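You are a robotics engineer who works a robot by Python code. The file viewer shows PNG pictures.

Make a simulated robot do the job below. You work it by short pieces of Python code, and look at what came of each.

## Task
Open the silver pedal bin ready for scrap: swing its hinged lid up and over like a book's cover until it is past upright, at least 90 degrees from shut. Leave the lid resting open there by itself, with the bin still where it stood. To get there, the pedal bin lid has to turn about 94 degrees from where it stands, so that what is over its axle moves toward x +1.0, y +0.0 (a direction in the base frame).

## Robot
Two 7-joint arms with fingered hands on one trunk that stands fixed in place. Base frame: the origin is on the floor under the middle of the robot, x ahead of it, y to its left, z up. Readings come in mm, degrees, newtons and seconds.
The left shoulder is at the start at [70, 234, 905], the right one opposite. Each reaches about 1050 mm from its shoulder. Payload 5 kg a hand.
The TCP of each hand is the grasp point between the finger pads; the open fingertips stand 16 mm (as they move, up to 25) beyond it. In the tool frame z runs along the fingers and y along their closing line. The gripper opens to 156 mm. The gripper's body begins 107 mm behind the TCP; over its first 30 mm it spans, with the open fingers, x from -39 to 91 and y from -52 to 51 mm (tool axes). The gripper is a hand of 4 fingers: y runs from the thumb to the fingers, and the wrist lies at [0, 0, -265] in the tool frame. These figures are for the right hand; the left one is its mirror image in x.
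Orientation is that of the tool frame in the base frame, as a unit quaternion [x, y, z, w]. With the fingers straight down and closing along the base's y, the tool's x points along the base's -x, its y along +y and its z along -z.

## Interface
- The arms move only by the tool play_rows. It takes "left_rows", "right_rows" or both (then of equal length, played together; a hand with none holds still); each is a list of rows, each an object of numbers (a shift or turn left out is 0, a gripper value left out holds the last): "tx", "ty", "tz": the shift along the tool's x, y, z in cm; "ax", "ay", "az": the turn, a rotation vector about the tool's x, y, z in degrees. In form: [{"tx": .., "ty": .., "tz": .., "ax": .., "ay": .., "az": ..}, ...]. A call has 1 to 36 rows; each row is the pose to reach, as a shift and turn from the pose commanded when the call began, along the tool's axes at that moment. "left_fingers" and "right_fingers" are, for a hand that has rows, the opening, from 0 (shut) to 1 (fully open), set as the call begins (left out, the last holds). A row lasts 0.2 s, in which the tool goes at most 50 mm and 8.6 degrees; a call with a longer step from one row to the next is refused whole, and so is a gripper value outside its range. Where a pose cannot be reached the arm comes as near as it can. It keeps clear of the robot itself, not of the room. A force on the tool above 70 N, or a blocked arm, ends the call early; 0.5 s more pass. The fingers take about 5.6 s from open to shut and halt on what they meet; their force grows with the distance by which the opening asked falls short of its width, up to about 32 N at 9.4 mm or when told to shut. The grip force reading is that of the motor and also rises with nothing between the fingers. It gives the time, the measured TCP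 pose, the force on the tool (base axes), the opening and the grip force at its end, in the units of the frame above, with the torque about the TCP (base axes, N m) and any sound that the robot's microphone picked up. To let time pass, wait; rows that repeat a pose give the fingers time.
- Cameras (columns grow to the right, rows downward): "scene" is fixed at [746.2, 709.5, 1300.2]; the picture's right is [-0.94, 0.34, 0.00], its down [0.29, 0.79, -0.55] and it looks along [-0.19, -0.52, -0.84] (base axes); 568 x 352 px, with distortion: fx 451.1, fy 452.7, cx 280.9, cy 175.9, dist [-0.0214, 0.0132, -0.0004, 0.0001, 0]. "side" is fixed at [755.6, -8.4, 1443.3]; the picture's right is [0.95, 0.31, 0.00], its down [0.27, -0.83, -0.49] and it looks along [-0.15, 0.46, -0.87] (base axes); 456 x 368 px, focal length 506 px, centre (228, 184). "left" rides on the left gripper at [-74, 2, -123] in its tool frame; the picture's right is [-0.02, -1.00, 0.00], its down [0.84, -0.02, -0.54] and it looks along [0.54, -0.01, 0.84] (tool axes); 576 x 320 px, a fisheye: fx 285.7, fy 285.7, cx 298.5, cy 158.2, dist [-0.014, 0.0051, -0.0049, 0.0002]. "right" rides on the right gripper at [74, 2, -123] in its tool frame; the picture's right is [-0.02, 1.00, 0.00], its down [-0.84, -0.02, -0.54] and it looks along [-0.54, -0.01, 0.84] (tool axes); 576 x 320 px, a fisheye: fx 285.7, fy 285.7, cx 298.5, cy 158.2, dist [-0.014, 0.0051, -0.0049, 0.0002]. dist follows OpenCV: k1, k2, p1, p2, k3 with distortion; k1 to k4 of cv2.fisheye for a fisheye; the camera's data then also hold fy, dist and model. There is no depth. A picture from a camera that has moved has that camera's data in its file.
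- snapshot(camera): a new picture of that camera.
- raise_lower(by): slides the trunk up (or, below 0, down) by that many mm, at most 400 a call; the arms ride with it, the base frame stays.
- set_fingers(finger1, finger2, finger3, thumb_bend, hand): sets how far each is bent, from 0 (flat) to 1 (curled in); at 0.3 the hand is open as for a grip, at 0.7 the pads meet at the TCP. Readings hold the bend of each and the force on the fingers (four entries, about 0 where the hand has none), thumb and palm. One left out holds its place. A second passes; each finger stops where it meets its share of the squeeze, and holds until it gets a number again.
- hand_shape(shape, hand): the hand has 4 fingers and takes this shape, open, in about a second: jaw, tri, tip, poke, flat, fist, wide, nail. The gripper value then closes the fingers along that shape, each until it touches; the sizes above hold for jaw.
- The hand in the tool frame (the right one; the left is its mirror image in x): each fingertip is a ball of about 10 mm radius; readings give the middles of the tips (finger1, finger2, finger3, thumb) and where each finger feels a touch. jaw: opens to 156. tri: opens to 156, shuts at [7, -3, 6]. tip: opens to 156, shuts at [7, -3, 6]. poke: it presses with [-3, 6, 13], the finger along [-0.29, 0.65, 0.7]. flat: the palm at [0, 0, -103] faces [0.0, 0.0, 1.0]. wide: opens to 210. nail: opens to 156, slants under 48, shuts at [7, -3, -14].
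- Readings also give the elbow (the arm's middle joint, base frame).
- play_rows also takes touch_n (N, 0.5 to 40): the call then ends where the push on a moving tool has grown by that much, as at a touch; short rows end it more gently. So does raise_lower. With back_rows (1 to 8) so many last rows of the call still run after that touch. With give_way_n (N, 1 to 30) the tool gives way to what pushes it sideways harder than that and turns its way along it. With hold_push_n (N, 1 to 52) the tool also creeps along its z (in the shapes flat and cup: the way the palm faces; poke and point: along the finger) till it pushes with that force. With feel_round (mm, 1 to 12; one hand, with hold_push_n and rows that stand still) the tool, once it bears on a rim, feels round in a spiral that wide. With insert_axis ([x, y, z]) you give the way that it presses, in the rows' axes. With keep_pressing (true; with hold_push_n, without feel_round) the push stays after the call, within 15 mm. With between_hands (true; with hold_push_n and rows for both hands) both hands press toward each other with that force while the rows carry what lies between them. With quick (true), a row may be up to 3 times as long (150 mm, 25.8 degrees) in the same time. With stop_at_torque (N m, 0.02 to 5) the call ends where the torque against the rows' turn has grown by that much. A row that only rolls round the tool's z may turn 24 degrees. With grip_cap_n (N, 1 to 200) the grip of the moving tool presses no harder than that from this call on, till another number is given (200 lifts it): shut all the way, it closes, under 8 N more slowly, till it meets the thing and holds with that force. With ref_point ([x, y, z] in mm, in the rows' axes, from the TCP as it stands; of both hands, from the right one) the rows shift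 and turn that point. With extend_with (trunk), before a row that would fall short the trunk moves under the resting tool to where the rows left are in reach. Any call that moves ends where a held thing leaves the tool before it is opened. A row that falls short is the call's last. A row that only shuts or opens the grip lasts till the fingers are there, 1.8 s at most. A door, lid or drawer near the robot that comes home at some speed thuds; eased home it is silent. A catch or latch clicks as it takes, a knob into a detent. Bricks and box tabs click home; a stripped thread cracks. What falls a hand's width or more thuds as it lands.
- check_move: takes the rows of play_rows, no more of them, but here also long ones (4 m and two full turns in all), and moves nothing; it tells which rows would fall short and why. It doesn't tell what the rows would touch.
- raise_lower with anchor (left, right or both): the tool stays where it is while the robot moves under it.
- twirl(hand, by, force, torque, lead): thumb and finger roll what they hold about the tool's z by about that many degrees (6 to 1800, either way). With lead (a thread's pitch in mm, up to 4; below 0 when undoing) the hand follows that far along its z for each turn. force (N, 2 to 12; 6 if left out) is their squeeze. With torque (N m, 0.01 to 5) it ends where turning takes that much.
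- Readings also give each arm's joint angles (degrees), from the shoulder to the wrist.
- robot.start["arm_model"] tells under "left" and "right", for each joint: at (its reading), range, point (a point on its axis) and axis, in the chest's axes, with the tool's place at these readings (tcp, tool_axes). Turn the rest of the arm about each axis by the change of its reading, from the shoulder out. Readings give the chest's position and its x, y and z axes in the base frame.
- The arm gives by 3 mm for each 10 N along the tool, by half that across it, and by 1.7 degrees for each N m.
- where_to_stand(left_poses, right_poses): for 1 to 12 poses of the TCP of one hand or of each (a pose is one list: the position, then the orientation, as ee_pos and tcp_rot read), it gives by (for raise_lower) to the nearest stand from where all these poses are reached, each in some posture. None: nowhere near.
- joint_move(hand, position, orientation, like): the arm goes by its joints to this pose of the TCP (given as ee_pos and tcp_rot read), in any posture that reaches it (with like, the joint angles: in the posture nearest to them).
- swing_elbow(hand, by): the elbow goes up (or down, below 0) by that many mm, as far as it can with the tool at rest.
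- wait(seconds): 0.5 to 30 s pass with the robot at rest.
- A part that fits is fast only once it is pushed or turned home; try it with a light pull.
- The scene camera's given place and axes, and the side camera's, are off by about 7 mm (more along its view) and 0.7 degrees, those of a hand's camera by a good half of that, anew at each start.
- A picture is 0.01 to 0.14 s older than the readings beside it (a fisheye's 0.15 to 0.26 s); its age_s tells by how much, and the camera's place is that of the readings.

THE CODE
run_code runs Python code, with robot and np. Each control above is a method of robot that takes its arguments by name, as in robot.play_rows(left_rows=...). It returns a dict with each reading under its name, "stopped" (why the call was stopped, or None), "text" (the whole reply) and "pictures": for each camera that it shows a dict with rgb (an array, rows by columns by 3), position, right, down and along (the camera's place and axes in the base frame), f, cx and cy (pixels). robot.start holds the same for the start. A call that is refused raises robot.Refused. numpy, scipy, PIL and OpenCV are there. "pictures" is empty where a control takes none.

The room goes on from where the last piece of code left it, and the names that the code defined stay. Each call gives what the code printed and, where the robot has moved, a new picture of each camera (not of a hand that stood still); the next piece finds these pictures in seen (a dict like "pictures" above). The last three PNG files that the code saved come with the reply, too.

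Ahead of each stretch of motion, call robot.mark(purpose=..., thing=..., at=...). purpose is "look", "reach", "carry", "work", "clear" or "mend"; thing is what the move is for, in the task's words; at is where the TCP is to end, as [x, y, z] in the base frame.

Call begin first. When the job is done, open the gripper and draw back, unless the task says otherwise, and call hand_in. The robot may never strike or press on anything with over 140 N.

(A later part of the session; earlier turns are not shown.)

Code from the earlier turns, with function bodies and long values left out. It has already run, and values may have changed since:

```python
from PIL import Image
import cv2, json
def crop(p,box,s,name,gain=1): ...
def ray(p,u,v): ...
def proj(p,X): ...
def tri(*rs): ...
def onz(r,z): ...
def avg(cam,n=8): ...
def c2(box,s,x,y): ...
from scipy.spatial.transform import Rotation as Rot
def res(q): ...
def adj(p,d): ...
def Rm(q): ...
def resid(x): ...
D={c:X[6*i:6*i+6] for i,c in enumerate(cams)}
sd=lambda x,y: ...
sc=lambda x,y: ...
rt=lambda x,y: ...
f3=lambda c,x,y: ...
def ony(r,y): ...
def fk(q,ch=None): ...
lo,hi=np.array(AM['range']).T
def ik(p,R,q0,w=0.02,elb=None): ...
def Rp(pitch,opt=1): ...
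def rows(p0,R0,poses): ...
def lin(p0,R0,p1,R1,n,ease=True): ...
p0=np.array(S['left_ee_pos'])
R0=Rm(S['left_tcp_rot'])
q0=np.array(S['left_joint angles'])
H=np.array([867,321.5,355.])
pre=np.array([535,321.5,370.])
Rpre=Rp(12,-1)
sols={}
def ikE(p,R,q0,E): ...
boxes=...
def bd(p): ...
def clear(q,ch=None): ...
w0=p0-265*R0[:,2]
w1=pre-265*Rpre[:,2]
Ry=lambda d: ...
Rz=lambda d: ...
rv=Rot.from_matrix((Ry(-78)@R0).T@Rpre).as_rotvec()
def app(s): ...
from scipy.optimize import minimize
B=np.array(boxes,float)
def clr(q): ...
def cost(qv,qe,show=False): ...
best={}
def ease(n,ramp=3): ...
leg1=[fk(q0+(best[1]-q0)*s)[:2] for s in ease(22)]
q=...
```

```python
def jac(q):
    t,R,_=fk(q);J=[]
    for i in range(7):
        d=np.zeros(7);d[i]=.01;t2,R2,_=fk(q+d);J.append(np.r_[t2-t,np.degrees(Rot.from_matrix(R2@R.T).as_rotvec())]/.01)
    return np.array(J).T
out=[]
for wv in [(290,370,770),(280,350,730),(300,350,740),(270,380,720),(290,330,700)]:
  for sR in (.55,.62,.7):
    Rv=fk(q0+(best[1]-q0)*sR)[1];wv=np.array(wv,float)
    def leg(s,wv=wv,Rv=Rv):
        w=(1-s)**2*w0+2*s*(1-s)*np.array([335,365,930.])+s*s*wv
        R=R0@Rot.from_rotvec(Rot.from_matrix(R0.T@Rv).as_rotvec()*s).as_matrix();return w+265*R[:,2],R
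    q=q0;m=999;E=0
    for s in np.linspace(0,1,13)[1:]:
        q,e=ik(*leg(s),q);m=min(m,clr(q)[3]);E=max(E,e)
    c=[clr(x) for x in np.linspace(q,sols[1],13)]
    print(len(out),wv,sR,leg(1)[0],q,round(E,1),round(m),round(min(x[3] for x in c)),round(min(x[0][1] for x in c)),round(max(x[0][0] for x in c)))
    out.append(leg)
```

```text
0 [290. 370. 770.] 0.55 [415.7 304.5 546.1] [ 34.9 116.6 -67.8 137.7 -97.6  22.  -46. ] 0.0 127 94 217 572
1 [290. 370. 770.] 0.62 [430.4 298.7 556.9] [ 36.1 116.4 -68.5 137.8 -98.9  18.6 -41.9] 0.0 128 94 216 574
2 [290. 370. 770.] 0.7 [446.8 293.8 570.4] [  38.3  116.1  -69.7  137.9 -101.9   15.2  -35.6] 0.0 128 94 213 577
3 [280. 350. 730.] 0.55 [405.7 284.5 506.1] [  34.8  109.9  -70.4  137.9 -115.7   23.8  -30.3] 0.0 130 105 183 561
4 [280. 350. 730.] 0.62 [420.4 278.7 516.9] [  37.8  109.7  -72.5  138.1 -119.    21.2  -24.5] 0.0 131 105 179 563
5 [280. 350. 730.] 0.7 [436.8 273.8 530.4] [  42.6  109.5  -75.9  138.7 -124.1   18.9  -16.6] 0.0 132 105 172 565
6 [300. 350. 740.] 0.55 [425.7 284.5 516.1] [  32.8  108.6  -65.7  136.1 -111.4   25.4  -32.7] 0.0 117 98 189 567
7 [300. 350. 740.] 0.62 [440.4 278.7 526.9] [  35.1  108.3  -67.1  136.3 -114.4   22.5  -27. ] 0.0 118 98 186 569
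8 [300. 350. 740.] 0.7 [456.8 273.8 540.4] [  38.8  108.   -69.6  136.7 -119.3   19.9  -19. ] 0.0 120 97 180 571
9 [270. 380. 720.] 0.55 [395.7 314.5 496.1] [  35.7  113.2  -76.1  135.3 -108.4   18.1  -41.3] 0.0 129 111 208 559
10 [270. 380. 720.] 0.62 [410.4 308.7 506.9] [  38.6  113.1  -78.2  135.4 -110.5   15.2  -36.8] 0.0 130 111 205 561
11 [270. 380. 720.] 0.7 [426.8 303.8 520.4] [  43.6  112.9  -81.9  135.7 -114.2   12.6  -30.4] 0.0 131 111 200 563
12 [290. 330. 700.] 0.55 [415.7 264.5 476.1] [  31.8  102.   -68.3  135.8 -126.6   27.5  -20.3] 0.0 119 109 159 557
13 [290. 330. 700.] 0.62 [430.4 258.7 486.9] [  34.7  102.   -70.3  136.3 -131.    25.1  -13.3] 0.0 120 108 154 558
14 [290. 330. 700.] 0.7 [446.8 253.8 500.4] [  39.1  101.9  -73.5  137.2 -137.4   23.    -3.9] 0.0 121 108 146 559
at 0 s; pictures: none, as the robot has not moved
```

```python
leg=out[10]
L=rows(p0,R0,[leg(s) for s in ease(18)])
ck=robot.check_move(left_rows=L)['text'];print(ck)
if 'every row' in ck:
    robot.mark(purpose='reach',thing='pedal bin lid',at=[600,321.5,356])
    r=robot.play_rows(left_rows=L,left_fingers=0.17);print(r['text'])
    q=np.array(r['left_joint angles'])
    for x in np.linspace(q,sols[1],9):
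        c=clr(x);print(c[0],c[2][3],round(c[3]))
```

```text
every row is in reach
left fingertips at the last pose, as now bent (base frame): [[415.0, 395.0, 473.0], [379.0, 378.0, 454.0], [412.0, 222.0, 528.0], [448.0, 238.0, 547.0]]
time_s: 4.1
left_ee_pos: [410.4, 310.8, 503.4]
left_tcp_rot: [-0.15, 0.938, -0.183, 0.254]
left_ft_force: [0.1, 0.4, -0.7]
left_wrist_torque: [-0.01, 0.01, 0.02]
left_width: 26.2
left_finger_force: 0.0
left_shape: jaw
left_bend: [0.63, 0.63, 0.63, 0.63]
left_finger forces: [0.0, 0.0, 0.0, 0.1, 0.0, 0.1]
left_fingertips: [[-22.0, 22.9, 5.7], [21.9, 22.9, 6.1], [22.0, -23.0, 6.3], [-22.0, -22.7, 5.8]]
left_joint angles: [38.9, 112.5, -78.4, 135.0, -111.4, 15.4, -36.3]
left_elbow: [8.3, 572.0, 991.3]
right_ee_pos: [616.4, -25.9, 741.0]
right_tcp_rot: [0.0, 1.0, 0.001, 0.0]
right_ft_force: [0.2, 0.0, 1.3]
right_wrist_torque: [0.0, 0.02, 0.01]
right_width: 155.6
right_finger_force: 0.0
right_shape: jaw
right_bend: [0.3, 0.3, 0.3, 0.3]
right_finger forces: [0.1, 0.0, 0.1, 0.0, 0.0, 0.1]
right_fingertips: [[22.0, 86.7, 6.0], [-22.5, 87.0, 6.1], [-22.0, -86.8, 6.2], [22.8, -86.7, 6.0]]
right_joint angles: [74.4, 24.8, -60.0, 101.4, 79.5, -115.1, -19.6]
right_elbow: [393.6, -354.1, 830.3]
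left joints allow a turn about the tool's z of: [210.0, -240.0]
trunk travel left (down, up): [-291.0, 649.0]
chest position: [-0.2, 0.5, 906.7]
chest axes: [[1.0, 0.0, -0.0002], [0.0, 1.0, -0.0001], [0.0002, 0.0001, 1.0]]
[412.7 310.3 504.4] [ 10.  570.7 991.6] 135
[444.1 277.4 494.2] [ 46.  580.8 965. ] 117
[473.8 245.4 485.9] [ 73.7 585.8 930.4] 111
[501.7 219.6 478.7] [ 91.3 585.7 890.1] 120
[526.9 205.5 470.5] [ 97.8 580.7 846.9] 147
[547.6 207.3 458.3] [ 93.  570.8 803.5] 172
[559.9 227.6 438.6] [ 77.1 556.3 762.7] 192
[558.  266.4 409.1] [ 51.1 537.5 727.2] 220
[535.  321.5 370. ] [ 16.8 514.7 699.2] 252
at 4 s; pictures: scene, left, side
```

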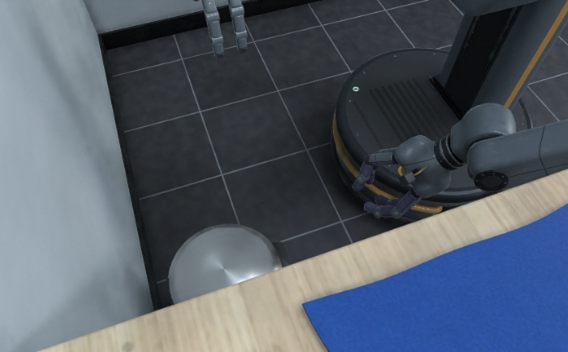

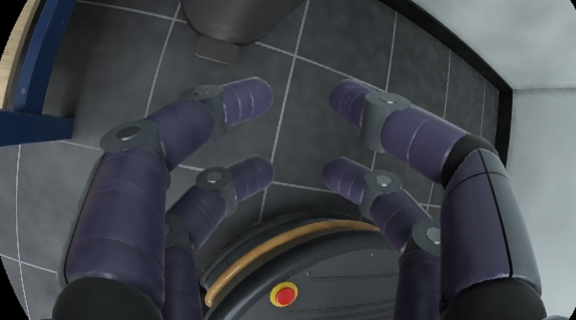

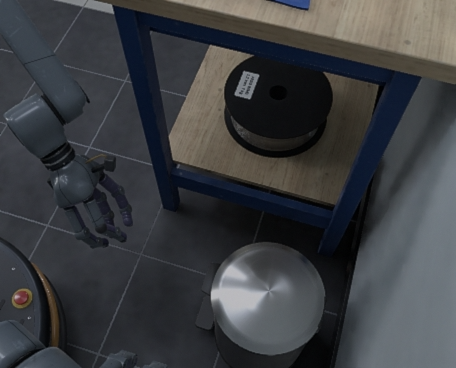

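```python
A1=avg('left',5);r1=r
r=robot.joint_move(hand='left',position=pre.tolist(),orientation=Rot.from_matrix(Rpre).as_quat().tolist(),like=sols[1].tolist())
def show(r):
    print(r['stopped'],r['time_s']);print('\n'.join(l for l in r['text'].split('\n') if not l.startswith('right') and 'axes' not in l))
show(r)
A2={c:avg(c,6) for c in('left','side','scene','right')};r2=r
crop(A2['left'],(0,0,576,320),3,'a.png',1.6)
```

```text
None 7.9
time_s: 7.9
left_ee_pos: [534.4, 322.5, 369.7]
left_tcp_rot: [-0.55, 0.55, -0.445, 0.443]
left_ft_force: [-0.3, 0.2, 0.0]
left_wrist_torque: [0.02, 0.01, 0.02]
left_width: 26.2
left_finger_force: 0.0
left_shape: jaw
left_bend: [0.63, 0.63, 0.63, 0.63]
left_finger forces: [0.0, 0.0, 0.1, 0.0, 0.0, 0.1]
left_fingertips: [[-22.0, 22.9, 5.7], [21.9, 22.9, 6.1], [22.0, -23.0, 6.3], [-22.0, -22.7, 5.8]]
left_joint angles: [-21.7, 56.5, -34.7, 95.2, -92.3, -42.4, -35.0]
left_elbow: [16.7, 517.2, 701.8]
trunk travel left (down, up): [-291.0, 649.0]
chest position: [-0.4, -0.8, 904.6]
at 8 s; pictures: scene, left, side, a.png
```

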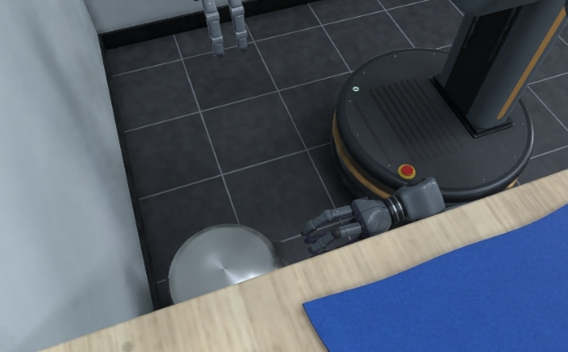

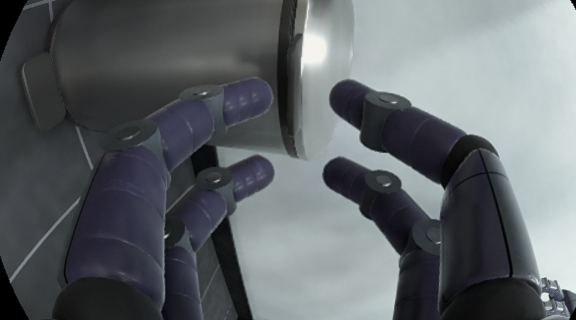

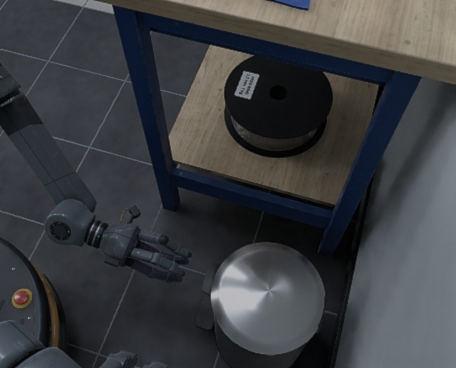

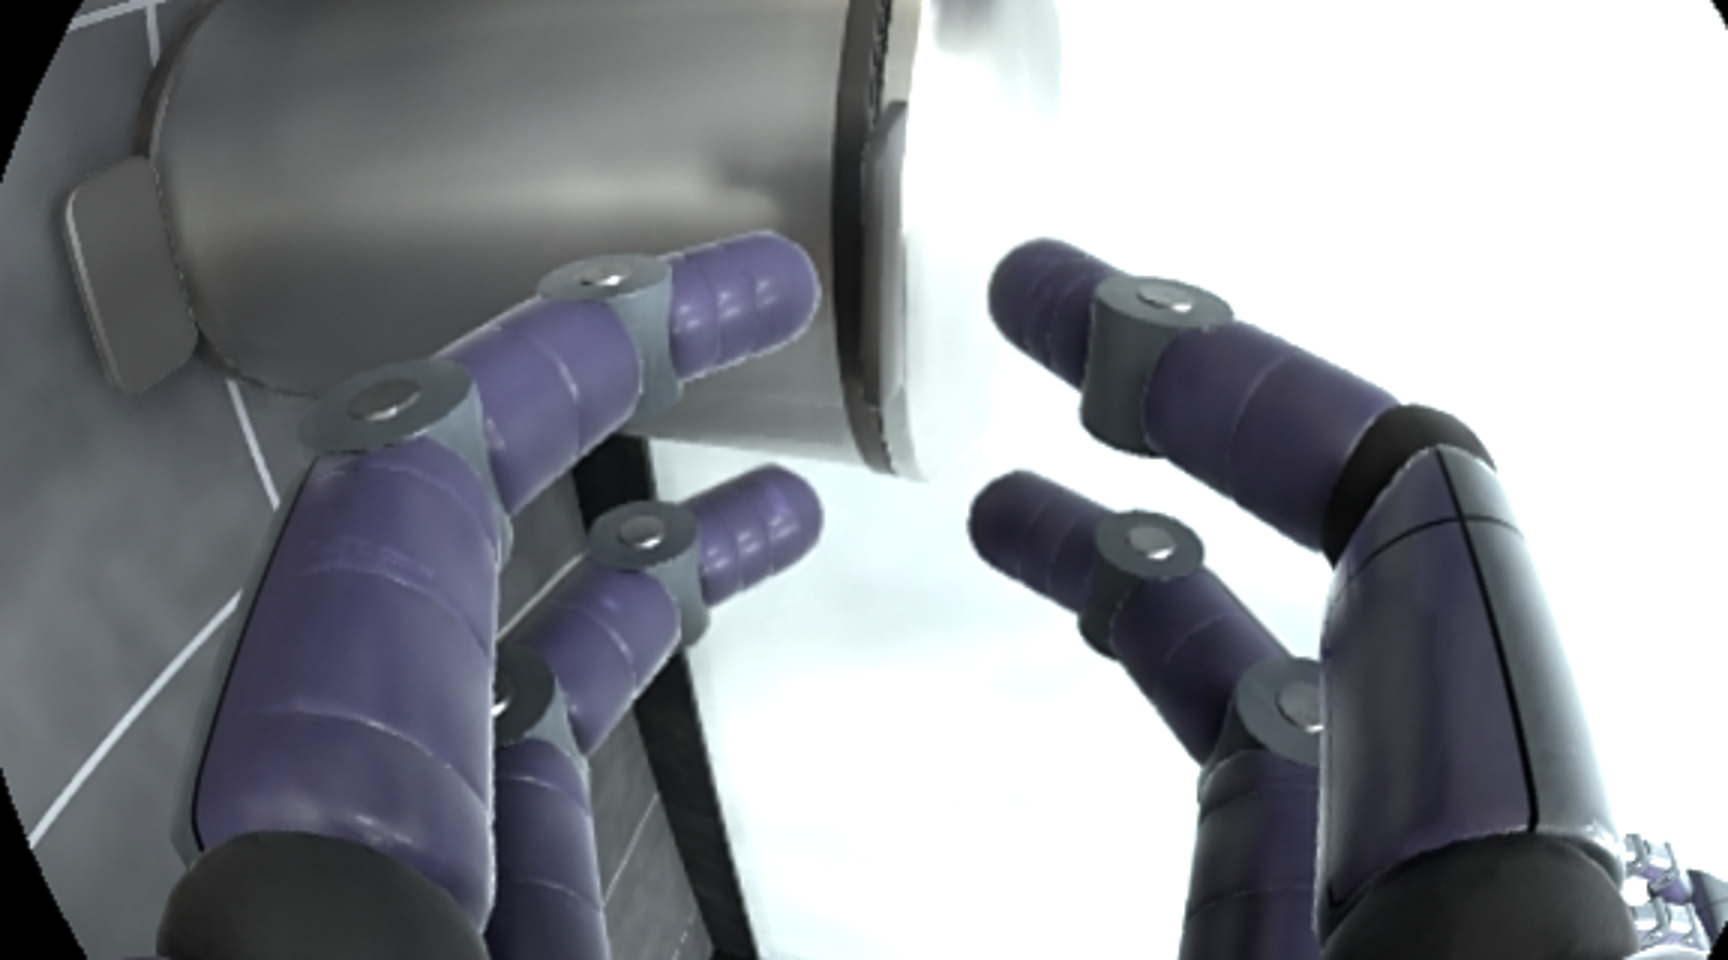

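```python
def hcam(p,r):
    R=Rm(r['left_tcp_rot'])@R0.T;d=D['left'];return adj(p,np.r_[R@d[:3],R@d[3:]])
def tips(r): return np.array(r['left_ee_pos'])+np.array(r['left_fingertips'])@Rm(r['left_tcp_rot']).T
def over(p,box,s,name,sets,gam=.7):
    im=(255*(np.clip(p['rgb'],0,255)/255.)**gam).astype(np.uint8)
    im=np.array(Image.fromarray(im).crop(box).resize(((box[2]-box[0])*s,(box[3]-box[1])*s),Image.BICUBIC))
    for Xs,col in sets:
        for u,v in proj(p,Xs): cv2.circle(im,(int((u-box[0]+.5)*s),int((v-box[1]+.5)*s)),2,col,-1)
    Image.fromarray(im).save(name)
th=np.radians(np.arange(0,360,6));rim=np.c_[742.1+125.3*np.cos(th),321.2+125.3*np.sin(th),np.full(60,357.9)]
tab=np.array([[597,290.5,356],[597,353,356],[620,290.5,356],[620,353,356.]])
sets=[(rim,(0,255,0)),(tab,(255,0,0)),(tips(r2),(255,255,0))]
h2=hcam(A2['left'],r2)
over(h2,(230,10,370,190),6,'a.png',sets,.8)
over(adj(A2['side'],D['side']),(150,235,260,325),9,'b.png',sets)
over(adj(A2['right'],D['right']),(410,0,520,80),9,'c.png',sets)
```

```text
at 8 s; pictures: a.png, b.png, c.png
```

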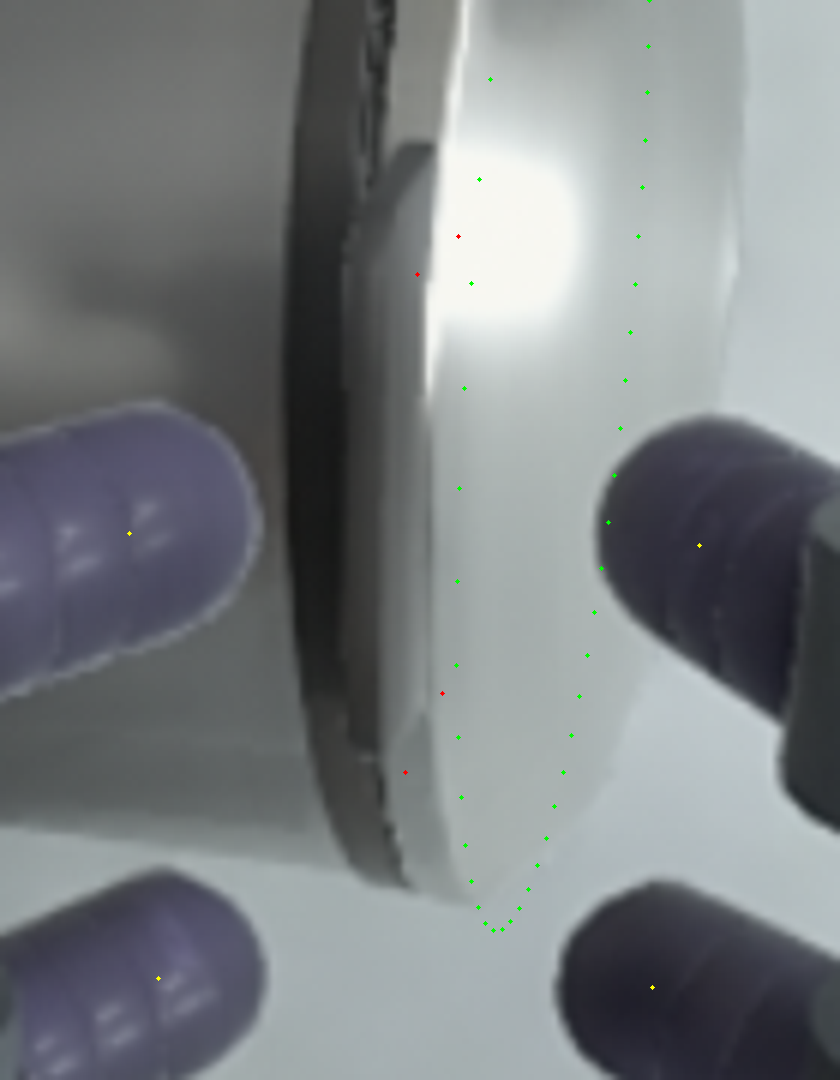

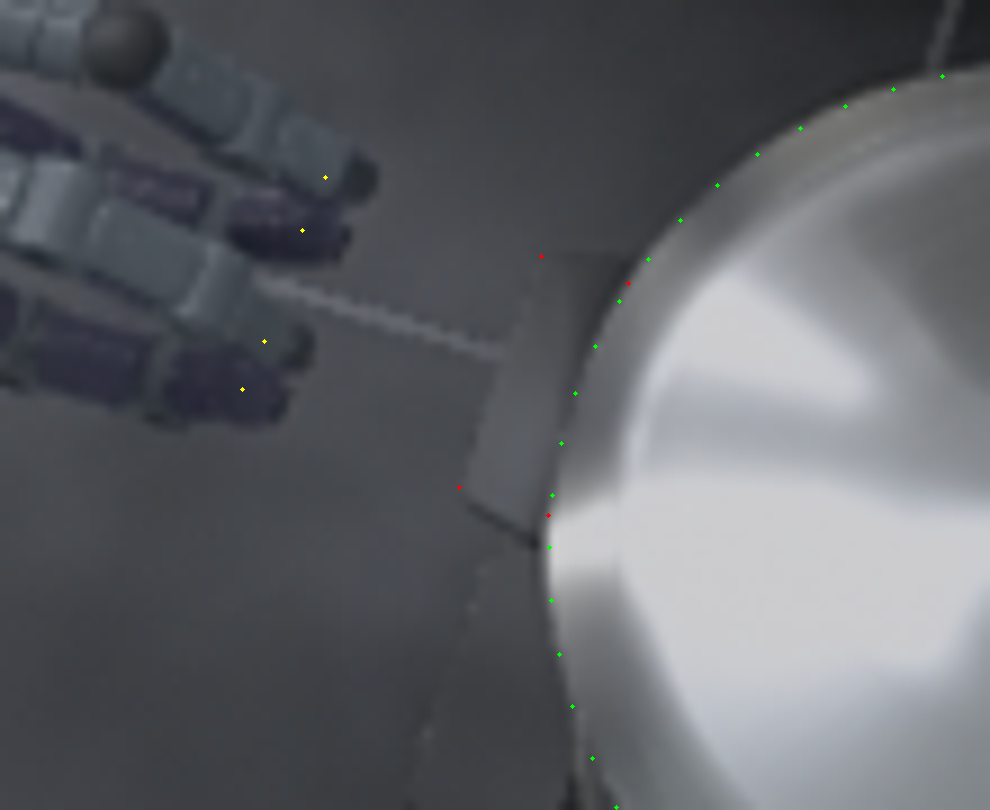

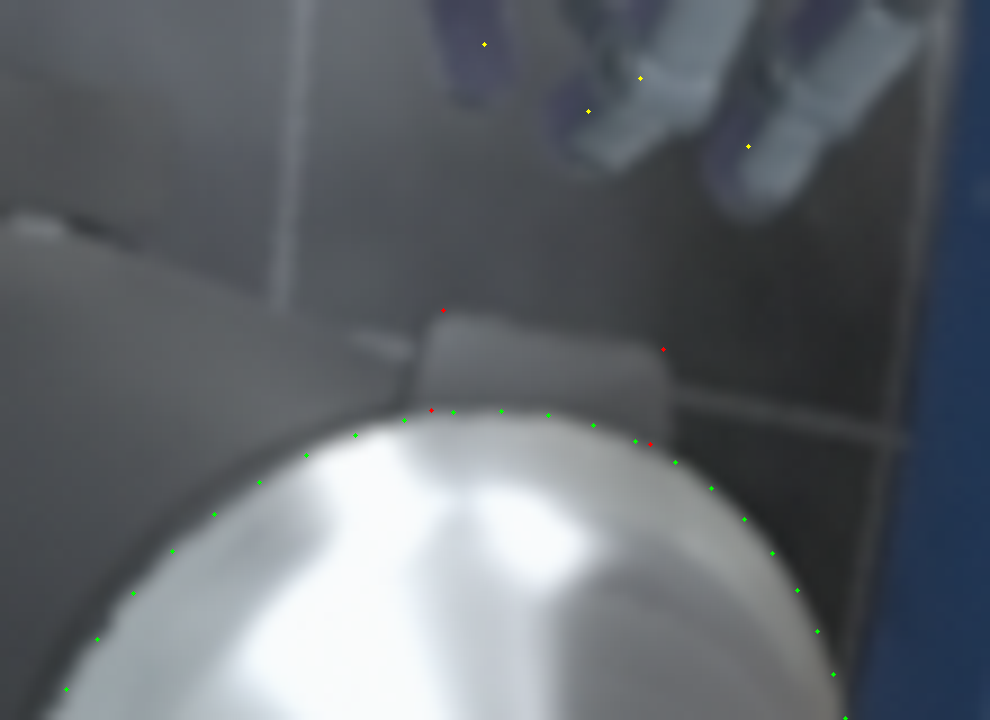

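```python
def onx(r,x):
    o,d=r;return o+d*(x-o[0])/d[0]
for cam in(h2,A2['left']):
    ha=lambda x,y: ray(cam,*c2((230,10),6,x,y))
    for xx in(592,595,598):print(xx,[onx(ha(*p),xx) for p in[(350,245),(378,245),(348,757),(380,757)]])
    print('root',[onx(ha(*p),617.5) for p in[(400,143),(437,143),(425,710)]])
    def oncyl(r,c,Rr):
        o,d=r;a=d[:2]@d[:2];b=(o[:2]-c)@d[:2];cc=(o[:2]-c)@(o[:2]-c)-Rr**2;return o+d*(-b-np.sqrt(b*b-a*cc))/a
    print('skirt',[oncyl(ha(*p),np.array([738.5,324]),125.3) for p in[(300,100),(362,100),(385,100),(445,100),(440,800)]])
    o,d=ha(470,903);n=np.array([-d[1],d[0]]);n/=np.linalg.norm(n);print('tangent',n.round(2).tolist(),(np.array([738.5,324])-o[:2])@n)
    print('tips',(proj(cam,tips(r2))-[230,10]+.5)*6)
sb=lambda x,y: ray(adj(A2['side'],D['side']),*c2((150,235),9,x,y))
T=tips(r2);print(T);print(onz(sb(316,231),T[0,2]),onz(sb(256,391),T[1,2]),onz(sb(280,340),T[2,2]),onz(sb(343,176),T[3,2]))
print(onz(sb(460,495),351),onz(sb(535,258),351),onz(sb(557,420),355))
```

```text
592 [array([592. , 356.9, 349.7]), array([592. , 357.1, 352.7]), array([592. , 294.5, 350. ]), array([592., 295., 354.])]
595 [array([595. , 356.3, 348.9]), array([595. , 356.5, 352. ]), array([595. , 292.8, 349.2]), array([595. , 293.3, 353.3])]
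598 [array([598. , 355.6, 348.2]), array([598. , 355.8, 351.3]), array([598. , 291.1, 348.5]), array([598. , 291.7, 352.6])]
root [array([617.5, 364.7, 349.1]), array([617.5, 364.9, 353.6]), array([617.5, 288.8, 354.2])]
skirt [array([621.6, 369.1, 335.6]), array([621.7, 369.3, 343.4]), array([621.7, 369.4, 346.2]), array([621.9, 369.8, 353.6]), array([625.1, 270.7, 355.3])]
tangent [0.56, 0.83] 121.35570762164991
tips [[129.2 534. ]
 [158.5 978.5]
 [652.3 988. ]
 [699.5 545.9]]
592 [array([592. , 357.7, 349.4]), array([592. , 357.9, 352.5]), array([592. , 294.9, 349.8]), array([592. , 295.4, 353.8])]
595 [array([595. , 357.1, 348.7]), array([595. , 357.3, 351.8]), array([595. , 293.2, 349.1]), array([595. , 293.7, 353.1])]
598 [array([598. , 356.4, 347.9]), array([598. , 356.6, 351.1]), array([598. , 291.5, 348.3]), array([598. , 292.1, 352.5])]
root [array([617.5, 365.5, 349. ]), array([617.5, 365.8, 353.5]), array([617.5, 289.3, 354.2])]
skirt [array([621.9, 369.9, 335.3]), array([622. , 370.2, 343.1]), array([622.1, 370.3, 346. ]), array([622.2, 370.6, 353.4]), array([624.9, 271.2, 355.4])]
tangent [0.56, 0.83] 121.20611212437659
tips [[135.4 541.5]
 [163.2 980.9]
 [652.3 990. ]
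 [699.7 553.4]]
[[535.2 344.4 346.1]
 [535.5 300.5 346.1]
 [545.4 300.5 390.9]
 [544.9 344.5 390.6]]
[538.8 345.3 346.1] [539.  301.1 346.1] [548.9 302.  390.9] [549.  346.2 390.6]
[597.1 290.1 351. ] [594.9 353.8 351. ] [614.2 314.3 355. ]
at 8 s; pictures: none, as the robot has not moved
```

```python
def tool_pt(cam,r,u,v,x):
    R=Rm(r['left_tcp_rot']);o,d=ray(cam,*c2((0,0),3,u,v));return onx((R.T@(o-np.array(r['left_ee_pos'])),R.T@d),x)
print([tool_pt(h2,r2,*a) for a in[(603,277,-33),(385,399,-34),(1163,297,-33),(1150,542,11),(1305,703,10),(642,532,11)]])
def tcp_for(ball,pitch,w):
    R=Rp(pitch,-1);return np.array(ball)-R@np.array([0,w/2+10,6.]),R
cmd=(pre,Rpre)
g=tcp_for([603.5,322,331.5],12,26);print(g[0])
robot.mark(purpose='reach',thing='pedal bin lid',at=g[0].tolist())
path=[(pre+(g[0]-pre)*s,Rpre) for s in np.linspace(0,1,15)[1:]]
r=robot.play_rows(left_rows=rows(*cmd,path),touch_n=2.5);show(r)
A3={c:avg(c,6) for c in('left','side','scene','right')};r3=r
tab=np.array([[595,291,350],[595,354,350],[617,291,351],[617,354,351.]])
sets=[(tab,(255,0,0)),(tips(r),(255,255,0))];print(tips(r))
over(hcam(A3['left'],r),(220,20,380,220),5,'a.png',sets,.8)
over(adj(A3['side'],D['side']),(150,235,260,325),9,'b.png',sets)
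over(adj(A3['right'],D['right']),(410,0,520,80),9,'c.png',sets)
```

```text
[array([-33. ,  40.6, -14.5]), array([-34. ,  54. , -51.7]), array([-33. , -35. , -18.2]), array([ 11. , -42.2, -13.5]), array([ 10. , -56.1, -51.2]), array([ 11. ,  40.8, -13.6])]
[602.4 322.  355.2]
None 11.1
time_s: 11.1
left_ee_pos: [602.3, 320.8, 356.7]
left_tcp_rot: [-0.55, 0.551, -0.444, 0.444]
left_ft_force: [-1.3, -0.9, 0.3]
left_wrist_torque: [0.04, 0.02, -0.02]
left_width: 26.2
left_finger_force: 0.0
left_shape: jaw
left_bend: [0.63, 0.63, 0.63, 0.63]
left_finger forces: [0.1, 0.1, 0.0, 0.0, 0.0, 0.0]
left_fingertips: [[-22.0, 22.9, 5.7], [21.9, 22.9, 6.1], [22.0, -23.0, 6.3], [-22.0, -22.7, 5.8]]
left_joint angles: [-11.5, 50.4, -36.2, 86.7, -94.0, -35.7, -34.4]
left_elbow: [47.9, 493.1, 663.8]
left joints allow a turn about the tool's z of: [140.0, -200.0]
trunk travel left (down, up): [-291.0, 649.0]
chest position: [-0.3, -0.8, 904.6]
[[603.  342.8 333.1]
 [603.4 298.9 333. ]
 [613.3 298.8 377.8]
 [612.8 342.8 377.7]]
at 11 s; pictures: scene, left, side, a.png, b.png, c.png
```

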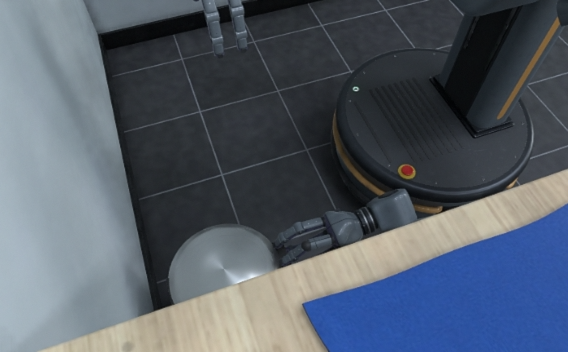

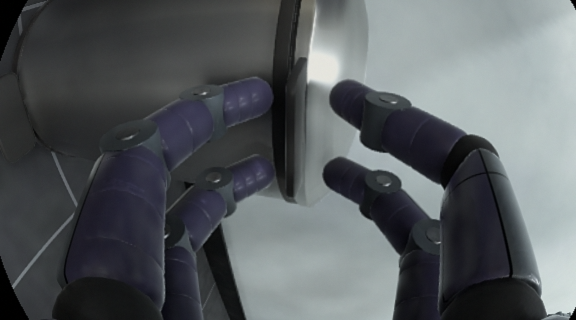

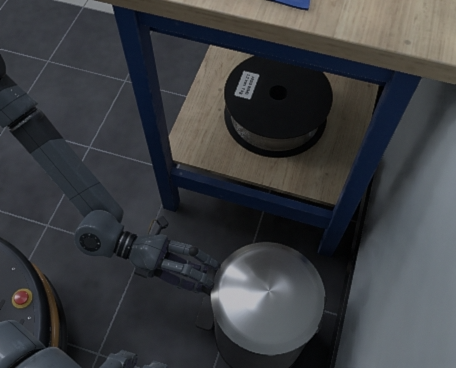

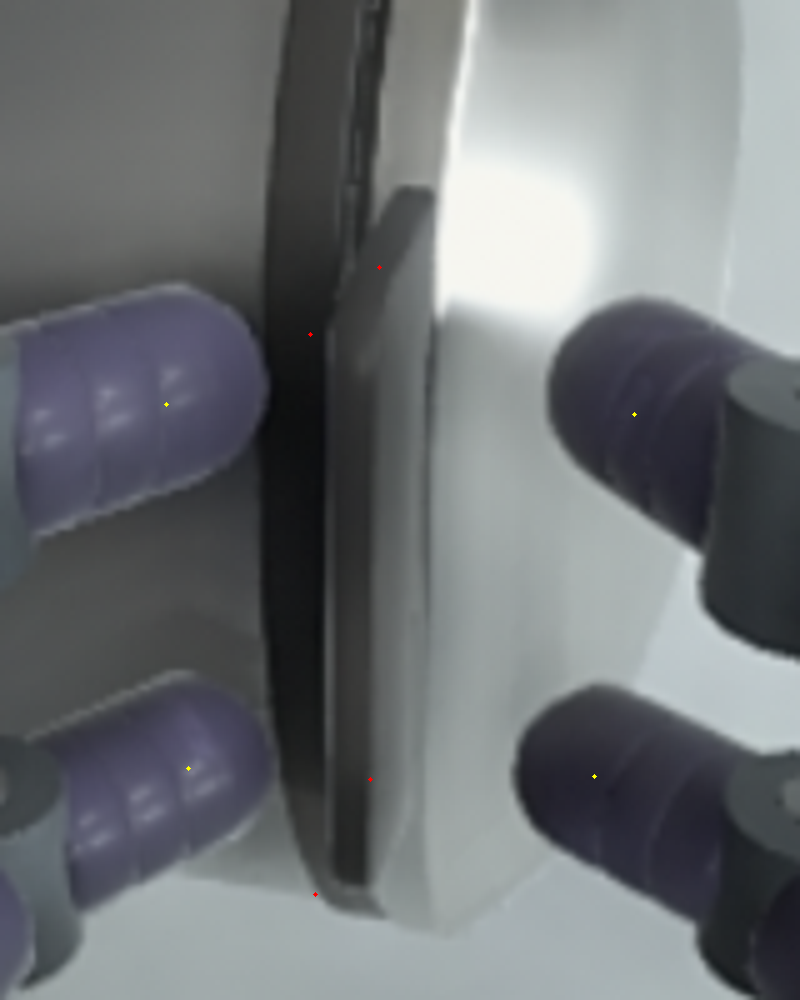

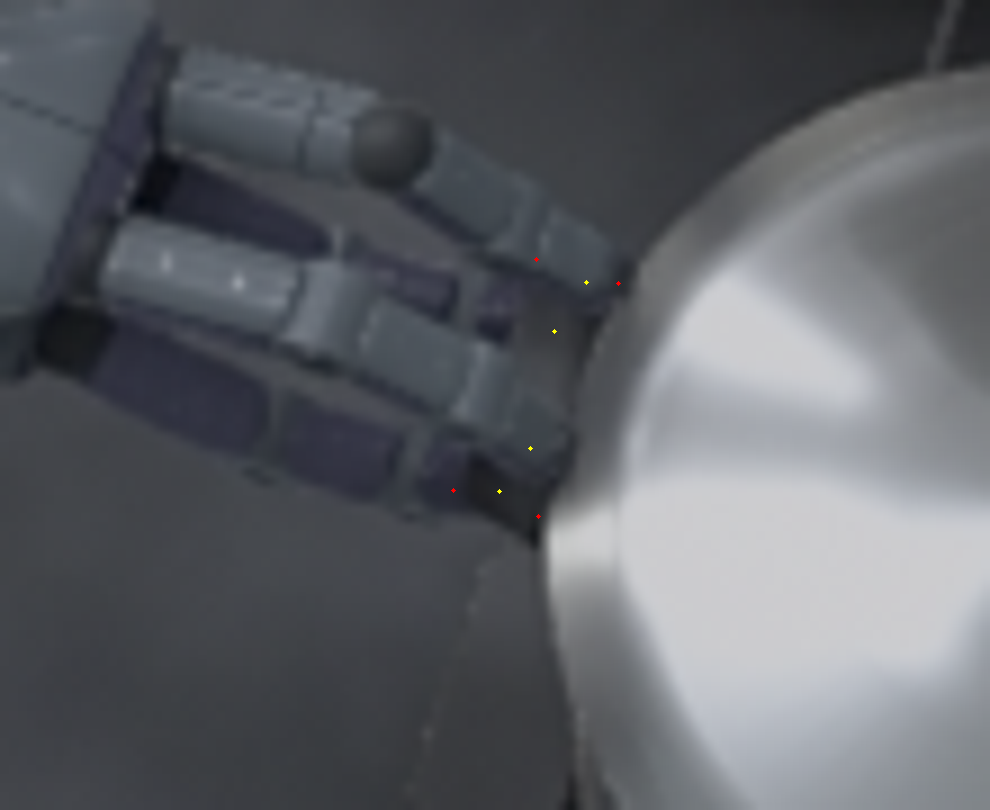

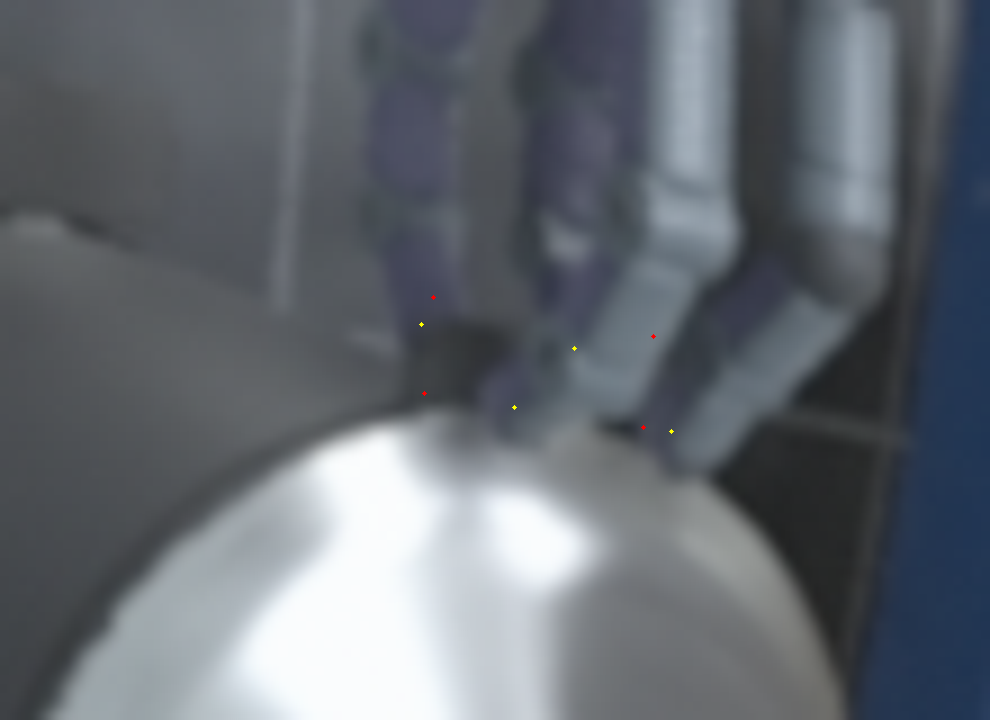

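```python
h3=hcam(A3['left'],r3)
ha=lambda x,y: ray(h2,*c2((230,10),6,x,y));hb=lambda x,y: ray(h3,*c2((220,20),5,x,y))
print(tri(ha(364,757),hb(350,886)),tri(ha(420,143),hb(415,187)),tri(ha(350,245),hb(331,332)))
print([onx(hb(*p),595) for p in[(331,332),(372,345),(333,886),(368,886)]])
print([robot.snapshot(camera='side').get('left_ft_force') for i in range(3)])
H=np.array([865.5,322,348.])
def lidpt(a,rad,n):
    a=np.radians(a);return H+rad*np.array([-np.cos(a),0,np.sin(a)])+n*np.array([np.sin(a),0,np.cos(a)])
pitch=lambda a:np.interp(a,[0,45,90,105],[12,38,60,60])
rad=lambda a:np.interp(a,[0,3,15,90],[261.5,260.5,257,255])
arc=lambda a,w=16:tcp_for(lidpt(a,rad(a),-9.5),pitch(a),w)
q=np.array(r['left_joint angles'])
for a in list(range(0,91,10))+[94,97,100]:
    p,R=arc(a);q,e=ik(p,R,q);c=clr(q)
    xm=max((p+R@np.array([0,y,z]))[0]+rr for y,z,rr in[(-18,6,10),(-37,-14,12),(-53,-51,13)])
    print(a,p,q,round(e,1),c[2][3],round(c[3]),round(xm))
```

```text
(array([593.4, 294.1, 353. ]), [1.3, 1.3]) (array([585. , 369.7, 359.6]), [1.2, 1.2]) (array([580.3, 359.3, 354.1]), [1.5, 1.5])
[array([595. , 354.3, 351.8]), array([595. , 353.4, 355.5]), array([595. , 292.6, 352. ]), array([595. , 293.4, 355.9])]
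[None, None, None]
0 [601.9 322.  357.4] [-11.5  50.3 -36.3  86.6 -94.2 -36.  -34.2] 0.0 [ 48.9 491.8 666.1] 226 621
10 [609.1 322.  402.5] [-14.2  56.4 -34.   97.9 -73.6 -32.5 -51.6] 0.0 [ 45.7 516.3 695.9] 215 630
20 [622.6 322.  445.8] [-10.5  64.4 -37.3 107.6 -49.6 -34.2 -68.2] 0.0 [ 65.5 542.2 734.5] 196 645
30 [642.1 322.  486.7] [ -2.5  70.6 -41.4 115.1 -26.5 -37.1 -83.3] 0.0 [ 89.4 557.9 767.6] 175 666
40 [668.5 322.  523.7] [  8.3  72.3 -44.4 119.2  -3.6 -41.4 -99.9] 0.0 [112.4 561.6 782. ] 158 694
50 [700.7 322.  555.6] [  19.5   69.6  -45.8  119.    16.   -48.2 -115.2] 0.0 [140.5 554.9 777.2] 137 727
60 [738.  322.  581.7] [  30.    63.8  -46.5  114.4   29.8  -56.2 -127.1] 0.0 [178.4 538.6 764.3] 127 766
70 [779.2 322.  601. ] [  39.7   56.4  -47.5  106.    38.7  -64.  -136.3] 0.0 [225. 513. 755.] 123 811
80 [823.2 322.  613. ] [  48.9   48.2  -49.1   94.1   44.3  -70.1 -143.7] 0.0 [275.3 479.1 755.8] 128 857
90 [868.6 322.  617.2] [  57.7   39.2  -51.2   78.6   47.9  -73.9 -150.9] 0.0 [325.6 435.9 769.1] 129 906
94 [886.4 322.  617.2] [  59.9   36.4  -51.9   73.3   47.9  -73.  -152.8] 0.0 [338.8 421.5 774. ] 112 923
97 [899.7 322.  616.5] [  61.6   34.2  -52.5   69.1   48.   -72.  -154.4] 0.0 [348.7 409.9 778.4] 98 937
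100 [913. 322. 615.] [  63.3   31.9  -53.1   64.5   48.2  -71.  -156. ] 0.0 [358.5 397.3 783.5] 85 950
at 11 s; pictures: none, as the robot has not moved
```

```python
cmd=g
path=[arc(a) for a in 55*ease(20,4)]
robot.mark(purpose='work',thing='pedal bin lid',at=arc(94)[0].tolist())
r=robot.play_rows(left_rows=rows(*cmd,path),left_fingers=0.105);show(r);cmd=path[-1]
A4={c:avg(c,6) for c in('left','side','scene','right')};r4=r
def rotl(Xs,a): return (np.array(Xs)-H)@Ry(a).T+H
rim=np.c_[739.5+125.3*np.cos(th),321.5+125.3*np.sin(th),np.full(60,354)]
def views(A,r,a):
    sets=[(rotl(rim,a),(0,255,0)),(rotl(np.vstack([tab,[739.5,321.5,391]]),a),(255,0,0)),(tips(r),(255,255,0))]
    over(hcam(A['left'],r),(200,0,420,240),4,'a.png',sets,.8)
    s2=[(x+[3,0,0],c) for x,c in sets]
    over(adj(A['side'],D['side']),(190,190,400,368),5,'b.png',s2)
    over(adj(A['scene'],D['scene']),(90,180,300,340),5,'c.png',s2)
views(A4,r,55)
```

```text
None 15.3
time_s: 15.3
left_ee_pos: [719.3, 323.6, 571.0]
left_tcp_rot: [0.648, -0.647, 0.284, -0.284]
left_ft_force: [-0.4, -0.2, -0.2]
left_wrist_torque: [0.01, -0.02, -0.01]
left_width: 16.7
left_finger_force: 0.1
left_shape: jaw
left_bend: [0.66, 0.66, 0.66, 0.66]
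left_finger forces: [0.4, 0.4, 0.0, 0.0, 0.1, 0.1]
left_fingertips: [[-22.4, 17.7, 5.8], [22.3, 17.8, 5.7], [22.4, -18.3, 5.3], [-21.3, -17.8, 7.0]]
left_touch: [[-22.2, 9.1, 7.9], [21.7, 8.8, 7.9], -, -]
left_joint angles: [23.3, 66.4, -44.2, 117.3, 23.5, -52.4, -122.5]
left_elbow: [154.2, 544.2, 765.1]
left joints allow a turn about the tool's z of: [60.0, -230.0]
trunk travel left (down, up): [-291.0, 649.0]
chest position: [-0.3, -0.7, 904.6]
at 15 s; pictures: scene, left, side, a.png, b.png, c.png
```

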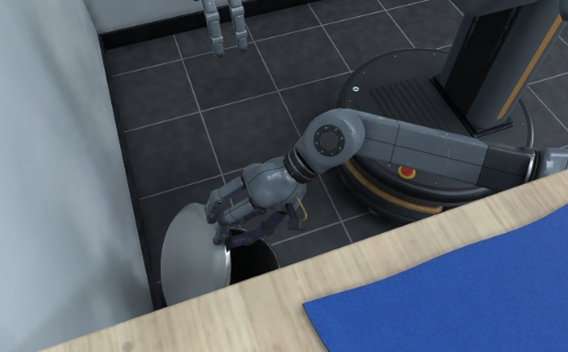

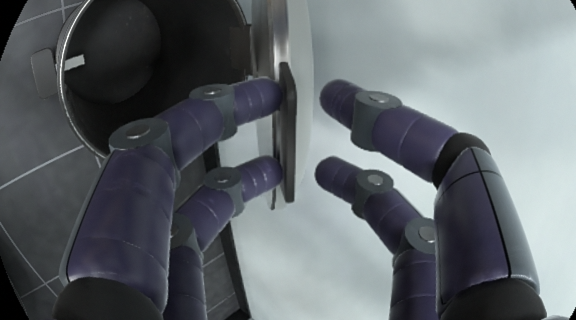

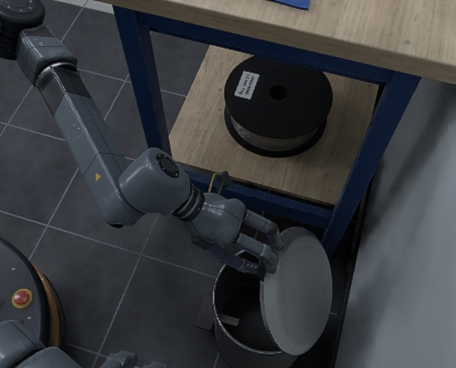

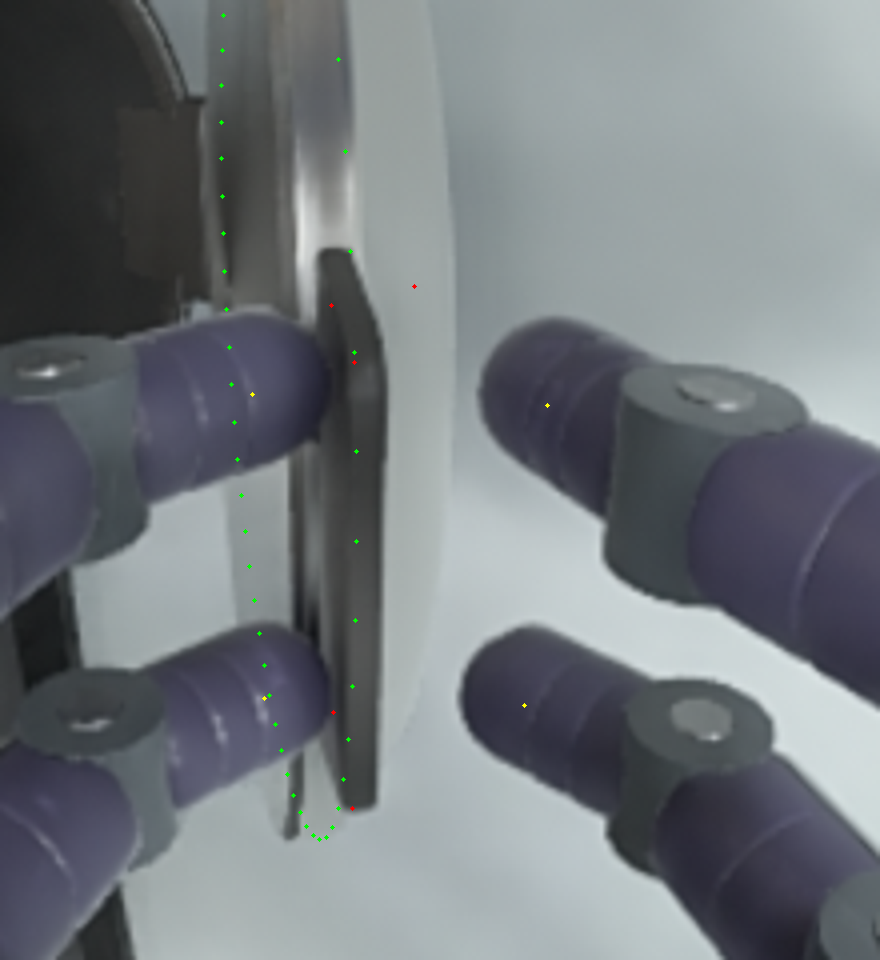

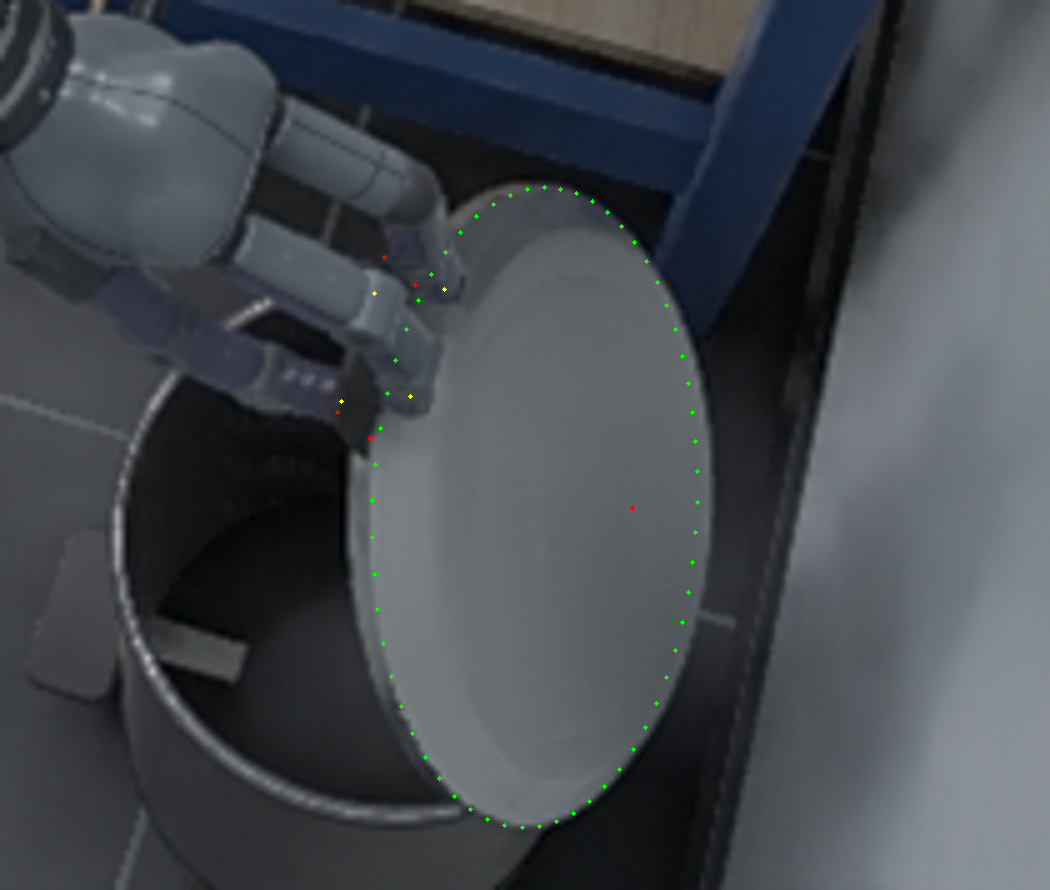

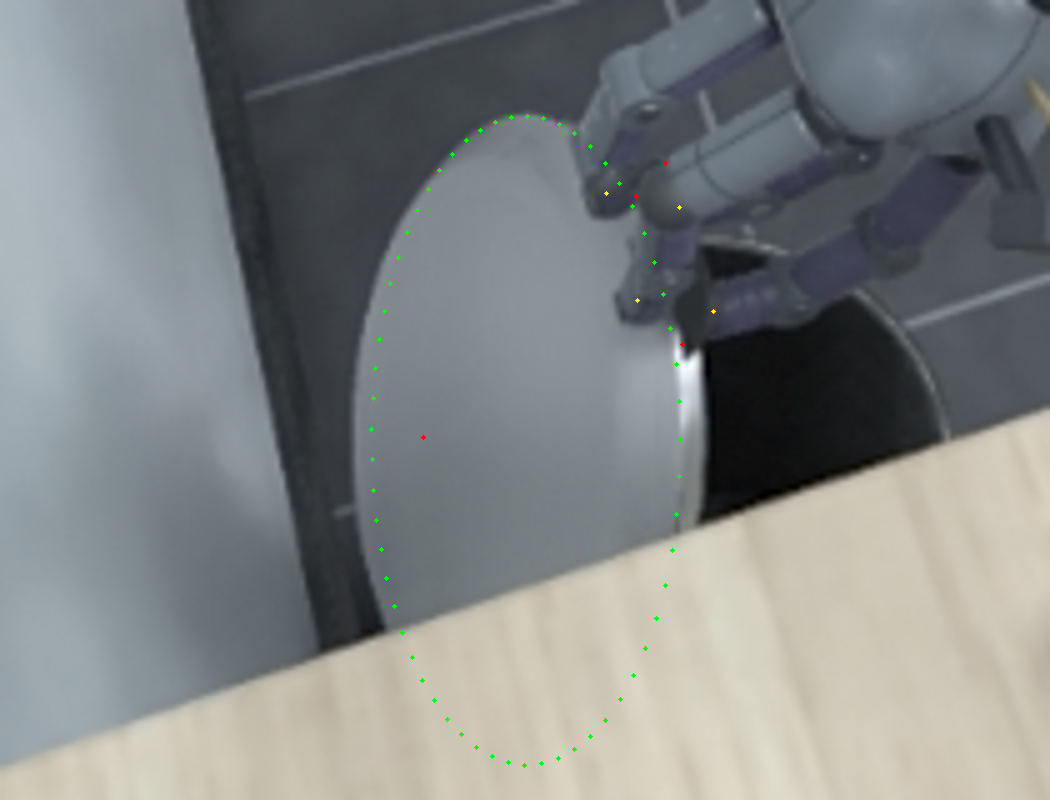

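```python
p55=pitch(55)
pitch=lambda a:np.interp(a,[55,93,105],[p55,65,65])
path=[arc(a) for a in 55+38*ease(17,5)]
L=rows(*cmd,path);ck=robot.check_move(left_rows=L)['text'];print(ck)
q=np.array(r['left_joint angles'])
for p,R in path: q,e=ik(p,R,q);c=clr(q);print(c[2][3],round(c[3]),end=';')
if 'every row' in ck:
    r=robot.play_rows(left_rows=L);show(r);cmd=path[-1]
    A5={c:avg(c,6) for c in('left','side','scene','right')};r5=r
    views(A5,r,93)
```

```text
every row is in reach
left fingertips at the last pose, as now bent (base frame): [[869.0, 344.0, 603.0], [869.0, 300.0, 603.0], [902.0, 300.0, 618.0], [902.0, 344.0, 617.0]]
[159. 545. 765.] 134;[163.7 543.  763.5] 133;[171.1 539.7 761.4] 132;[181.3 534.8 758.6] 131;[194.7 528.  755.5] 128;[210.1 519.6 752.9] 127;[226.1 510.3 751.2] 127;[242.4 500.2 750.6] 129;[258.9 489.2 751.3] 129;[275.4 477.4 753.3] 131;[292.  464.6 756.6] 136;[308.4 450.8 761.3] 142;[323.3 437.3 766.8] 138;[335.1 425.5 772.2] 125;[343.9 416.1 776.9] 116;[349.8 409.5 780.4] 110;[352.8 406.1 782.2] 107;None 19.2
time_s: 19.2
left_ee_pos: [882.7, 321.4, 616.7]
left_tcp_rot: [-0.69, 0.691, -0.153, 0.154]
left_ft_force: [0.2, 0.1, 0.4]
left_wrist_torque: [-0.02, 0.05, 0.01]
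left_width: 16.7
left_finger_force: 0.1
left_shape: jaw
left_bend: [0.66, 0.66, 0.66, 0.66]
left_finger forces: [0.0, 0.1, 0.0, 0.0, 0.0, 0.1]
left_fingertips: [[-22.4, 17.7, 5.8], [21.8, 17.4, 5.8], [22.4, -18.3, 5.3], [-21.3, -17.8, 7.0]]
left_joint angles: [62.8, 33.5, -52.0, 68.2, 50.3, -77.7, -155.6]
left_elbow: [353.0, 405.1, 784.7]
left joints allow a turn about the tool's z of: [20.0, -360.0]
trunk travel left (down, up): [-291.0, 649.0]
chest position: [-0.4, -0.9, 904.6]
at 19 s; pictures: scene, left, side, a.png, b.png, c.png
```

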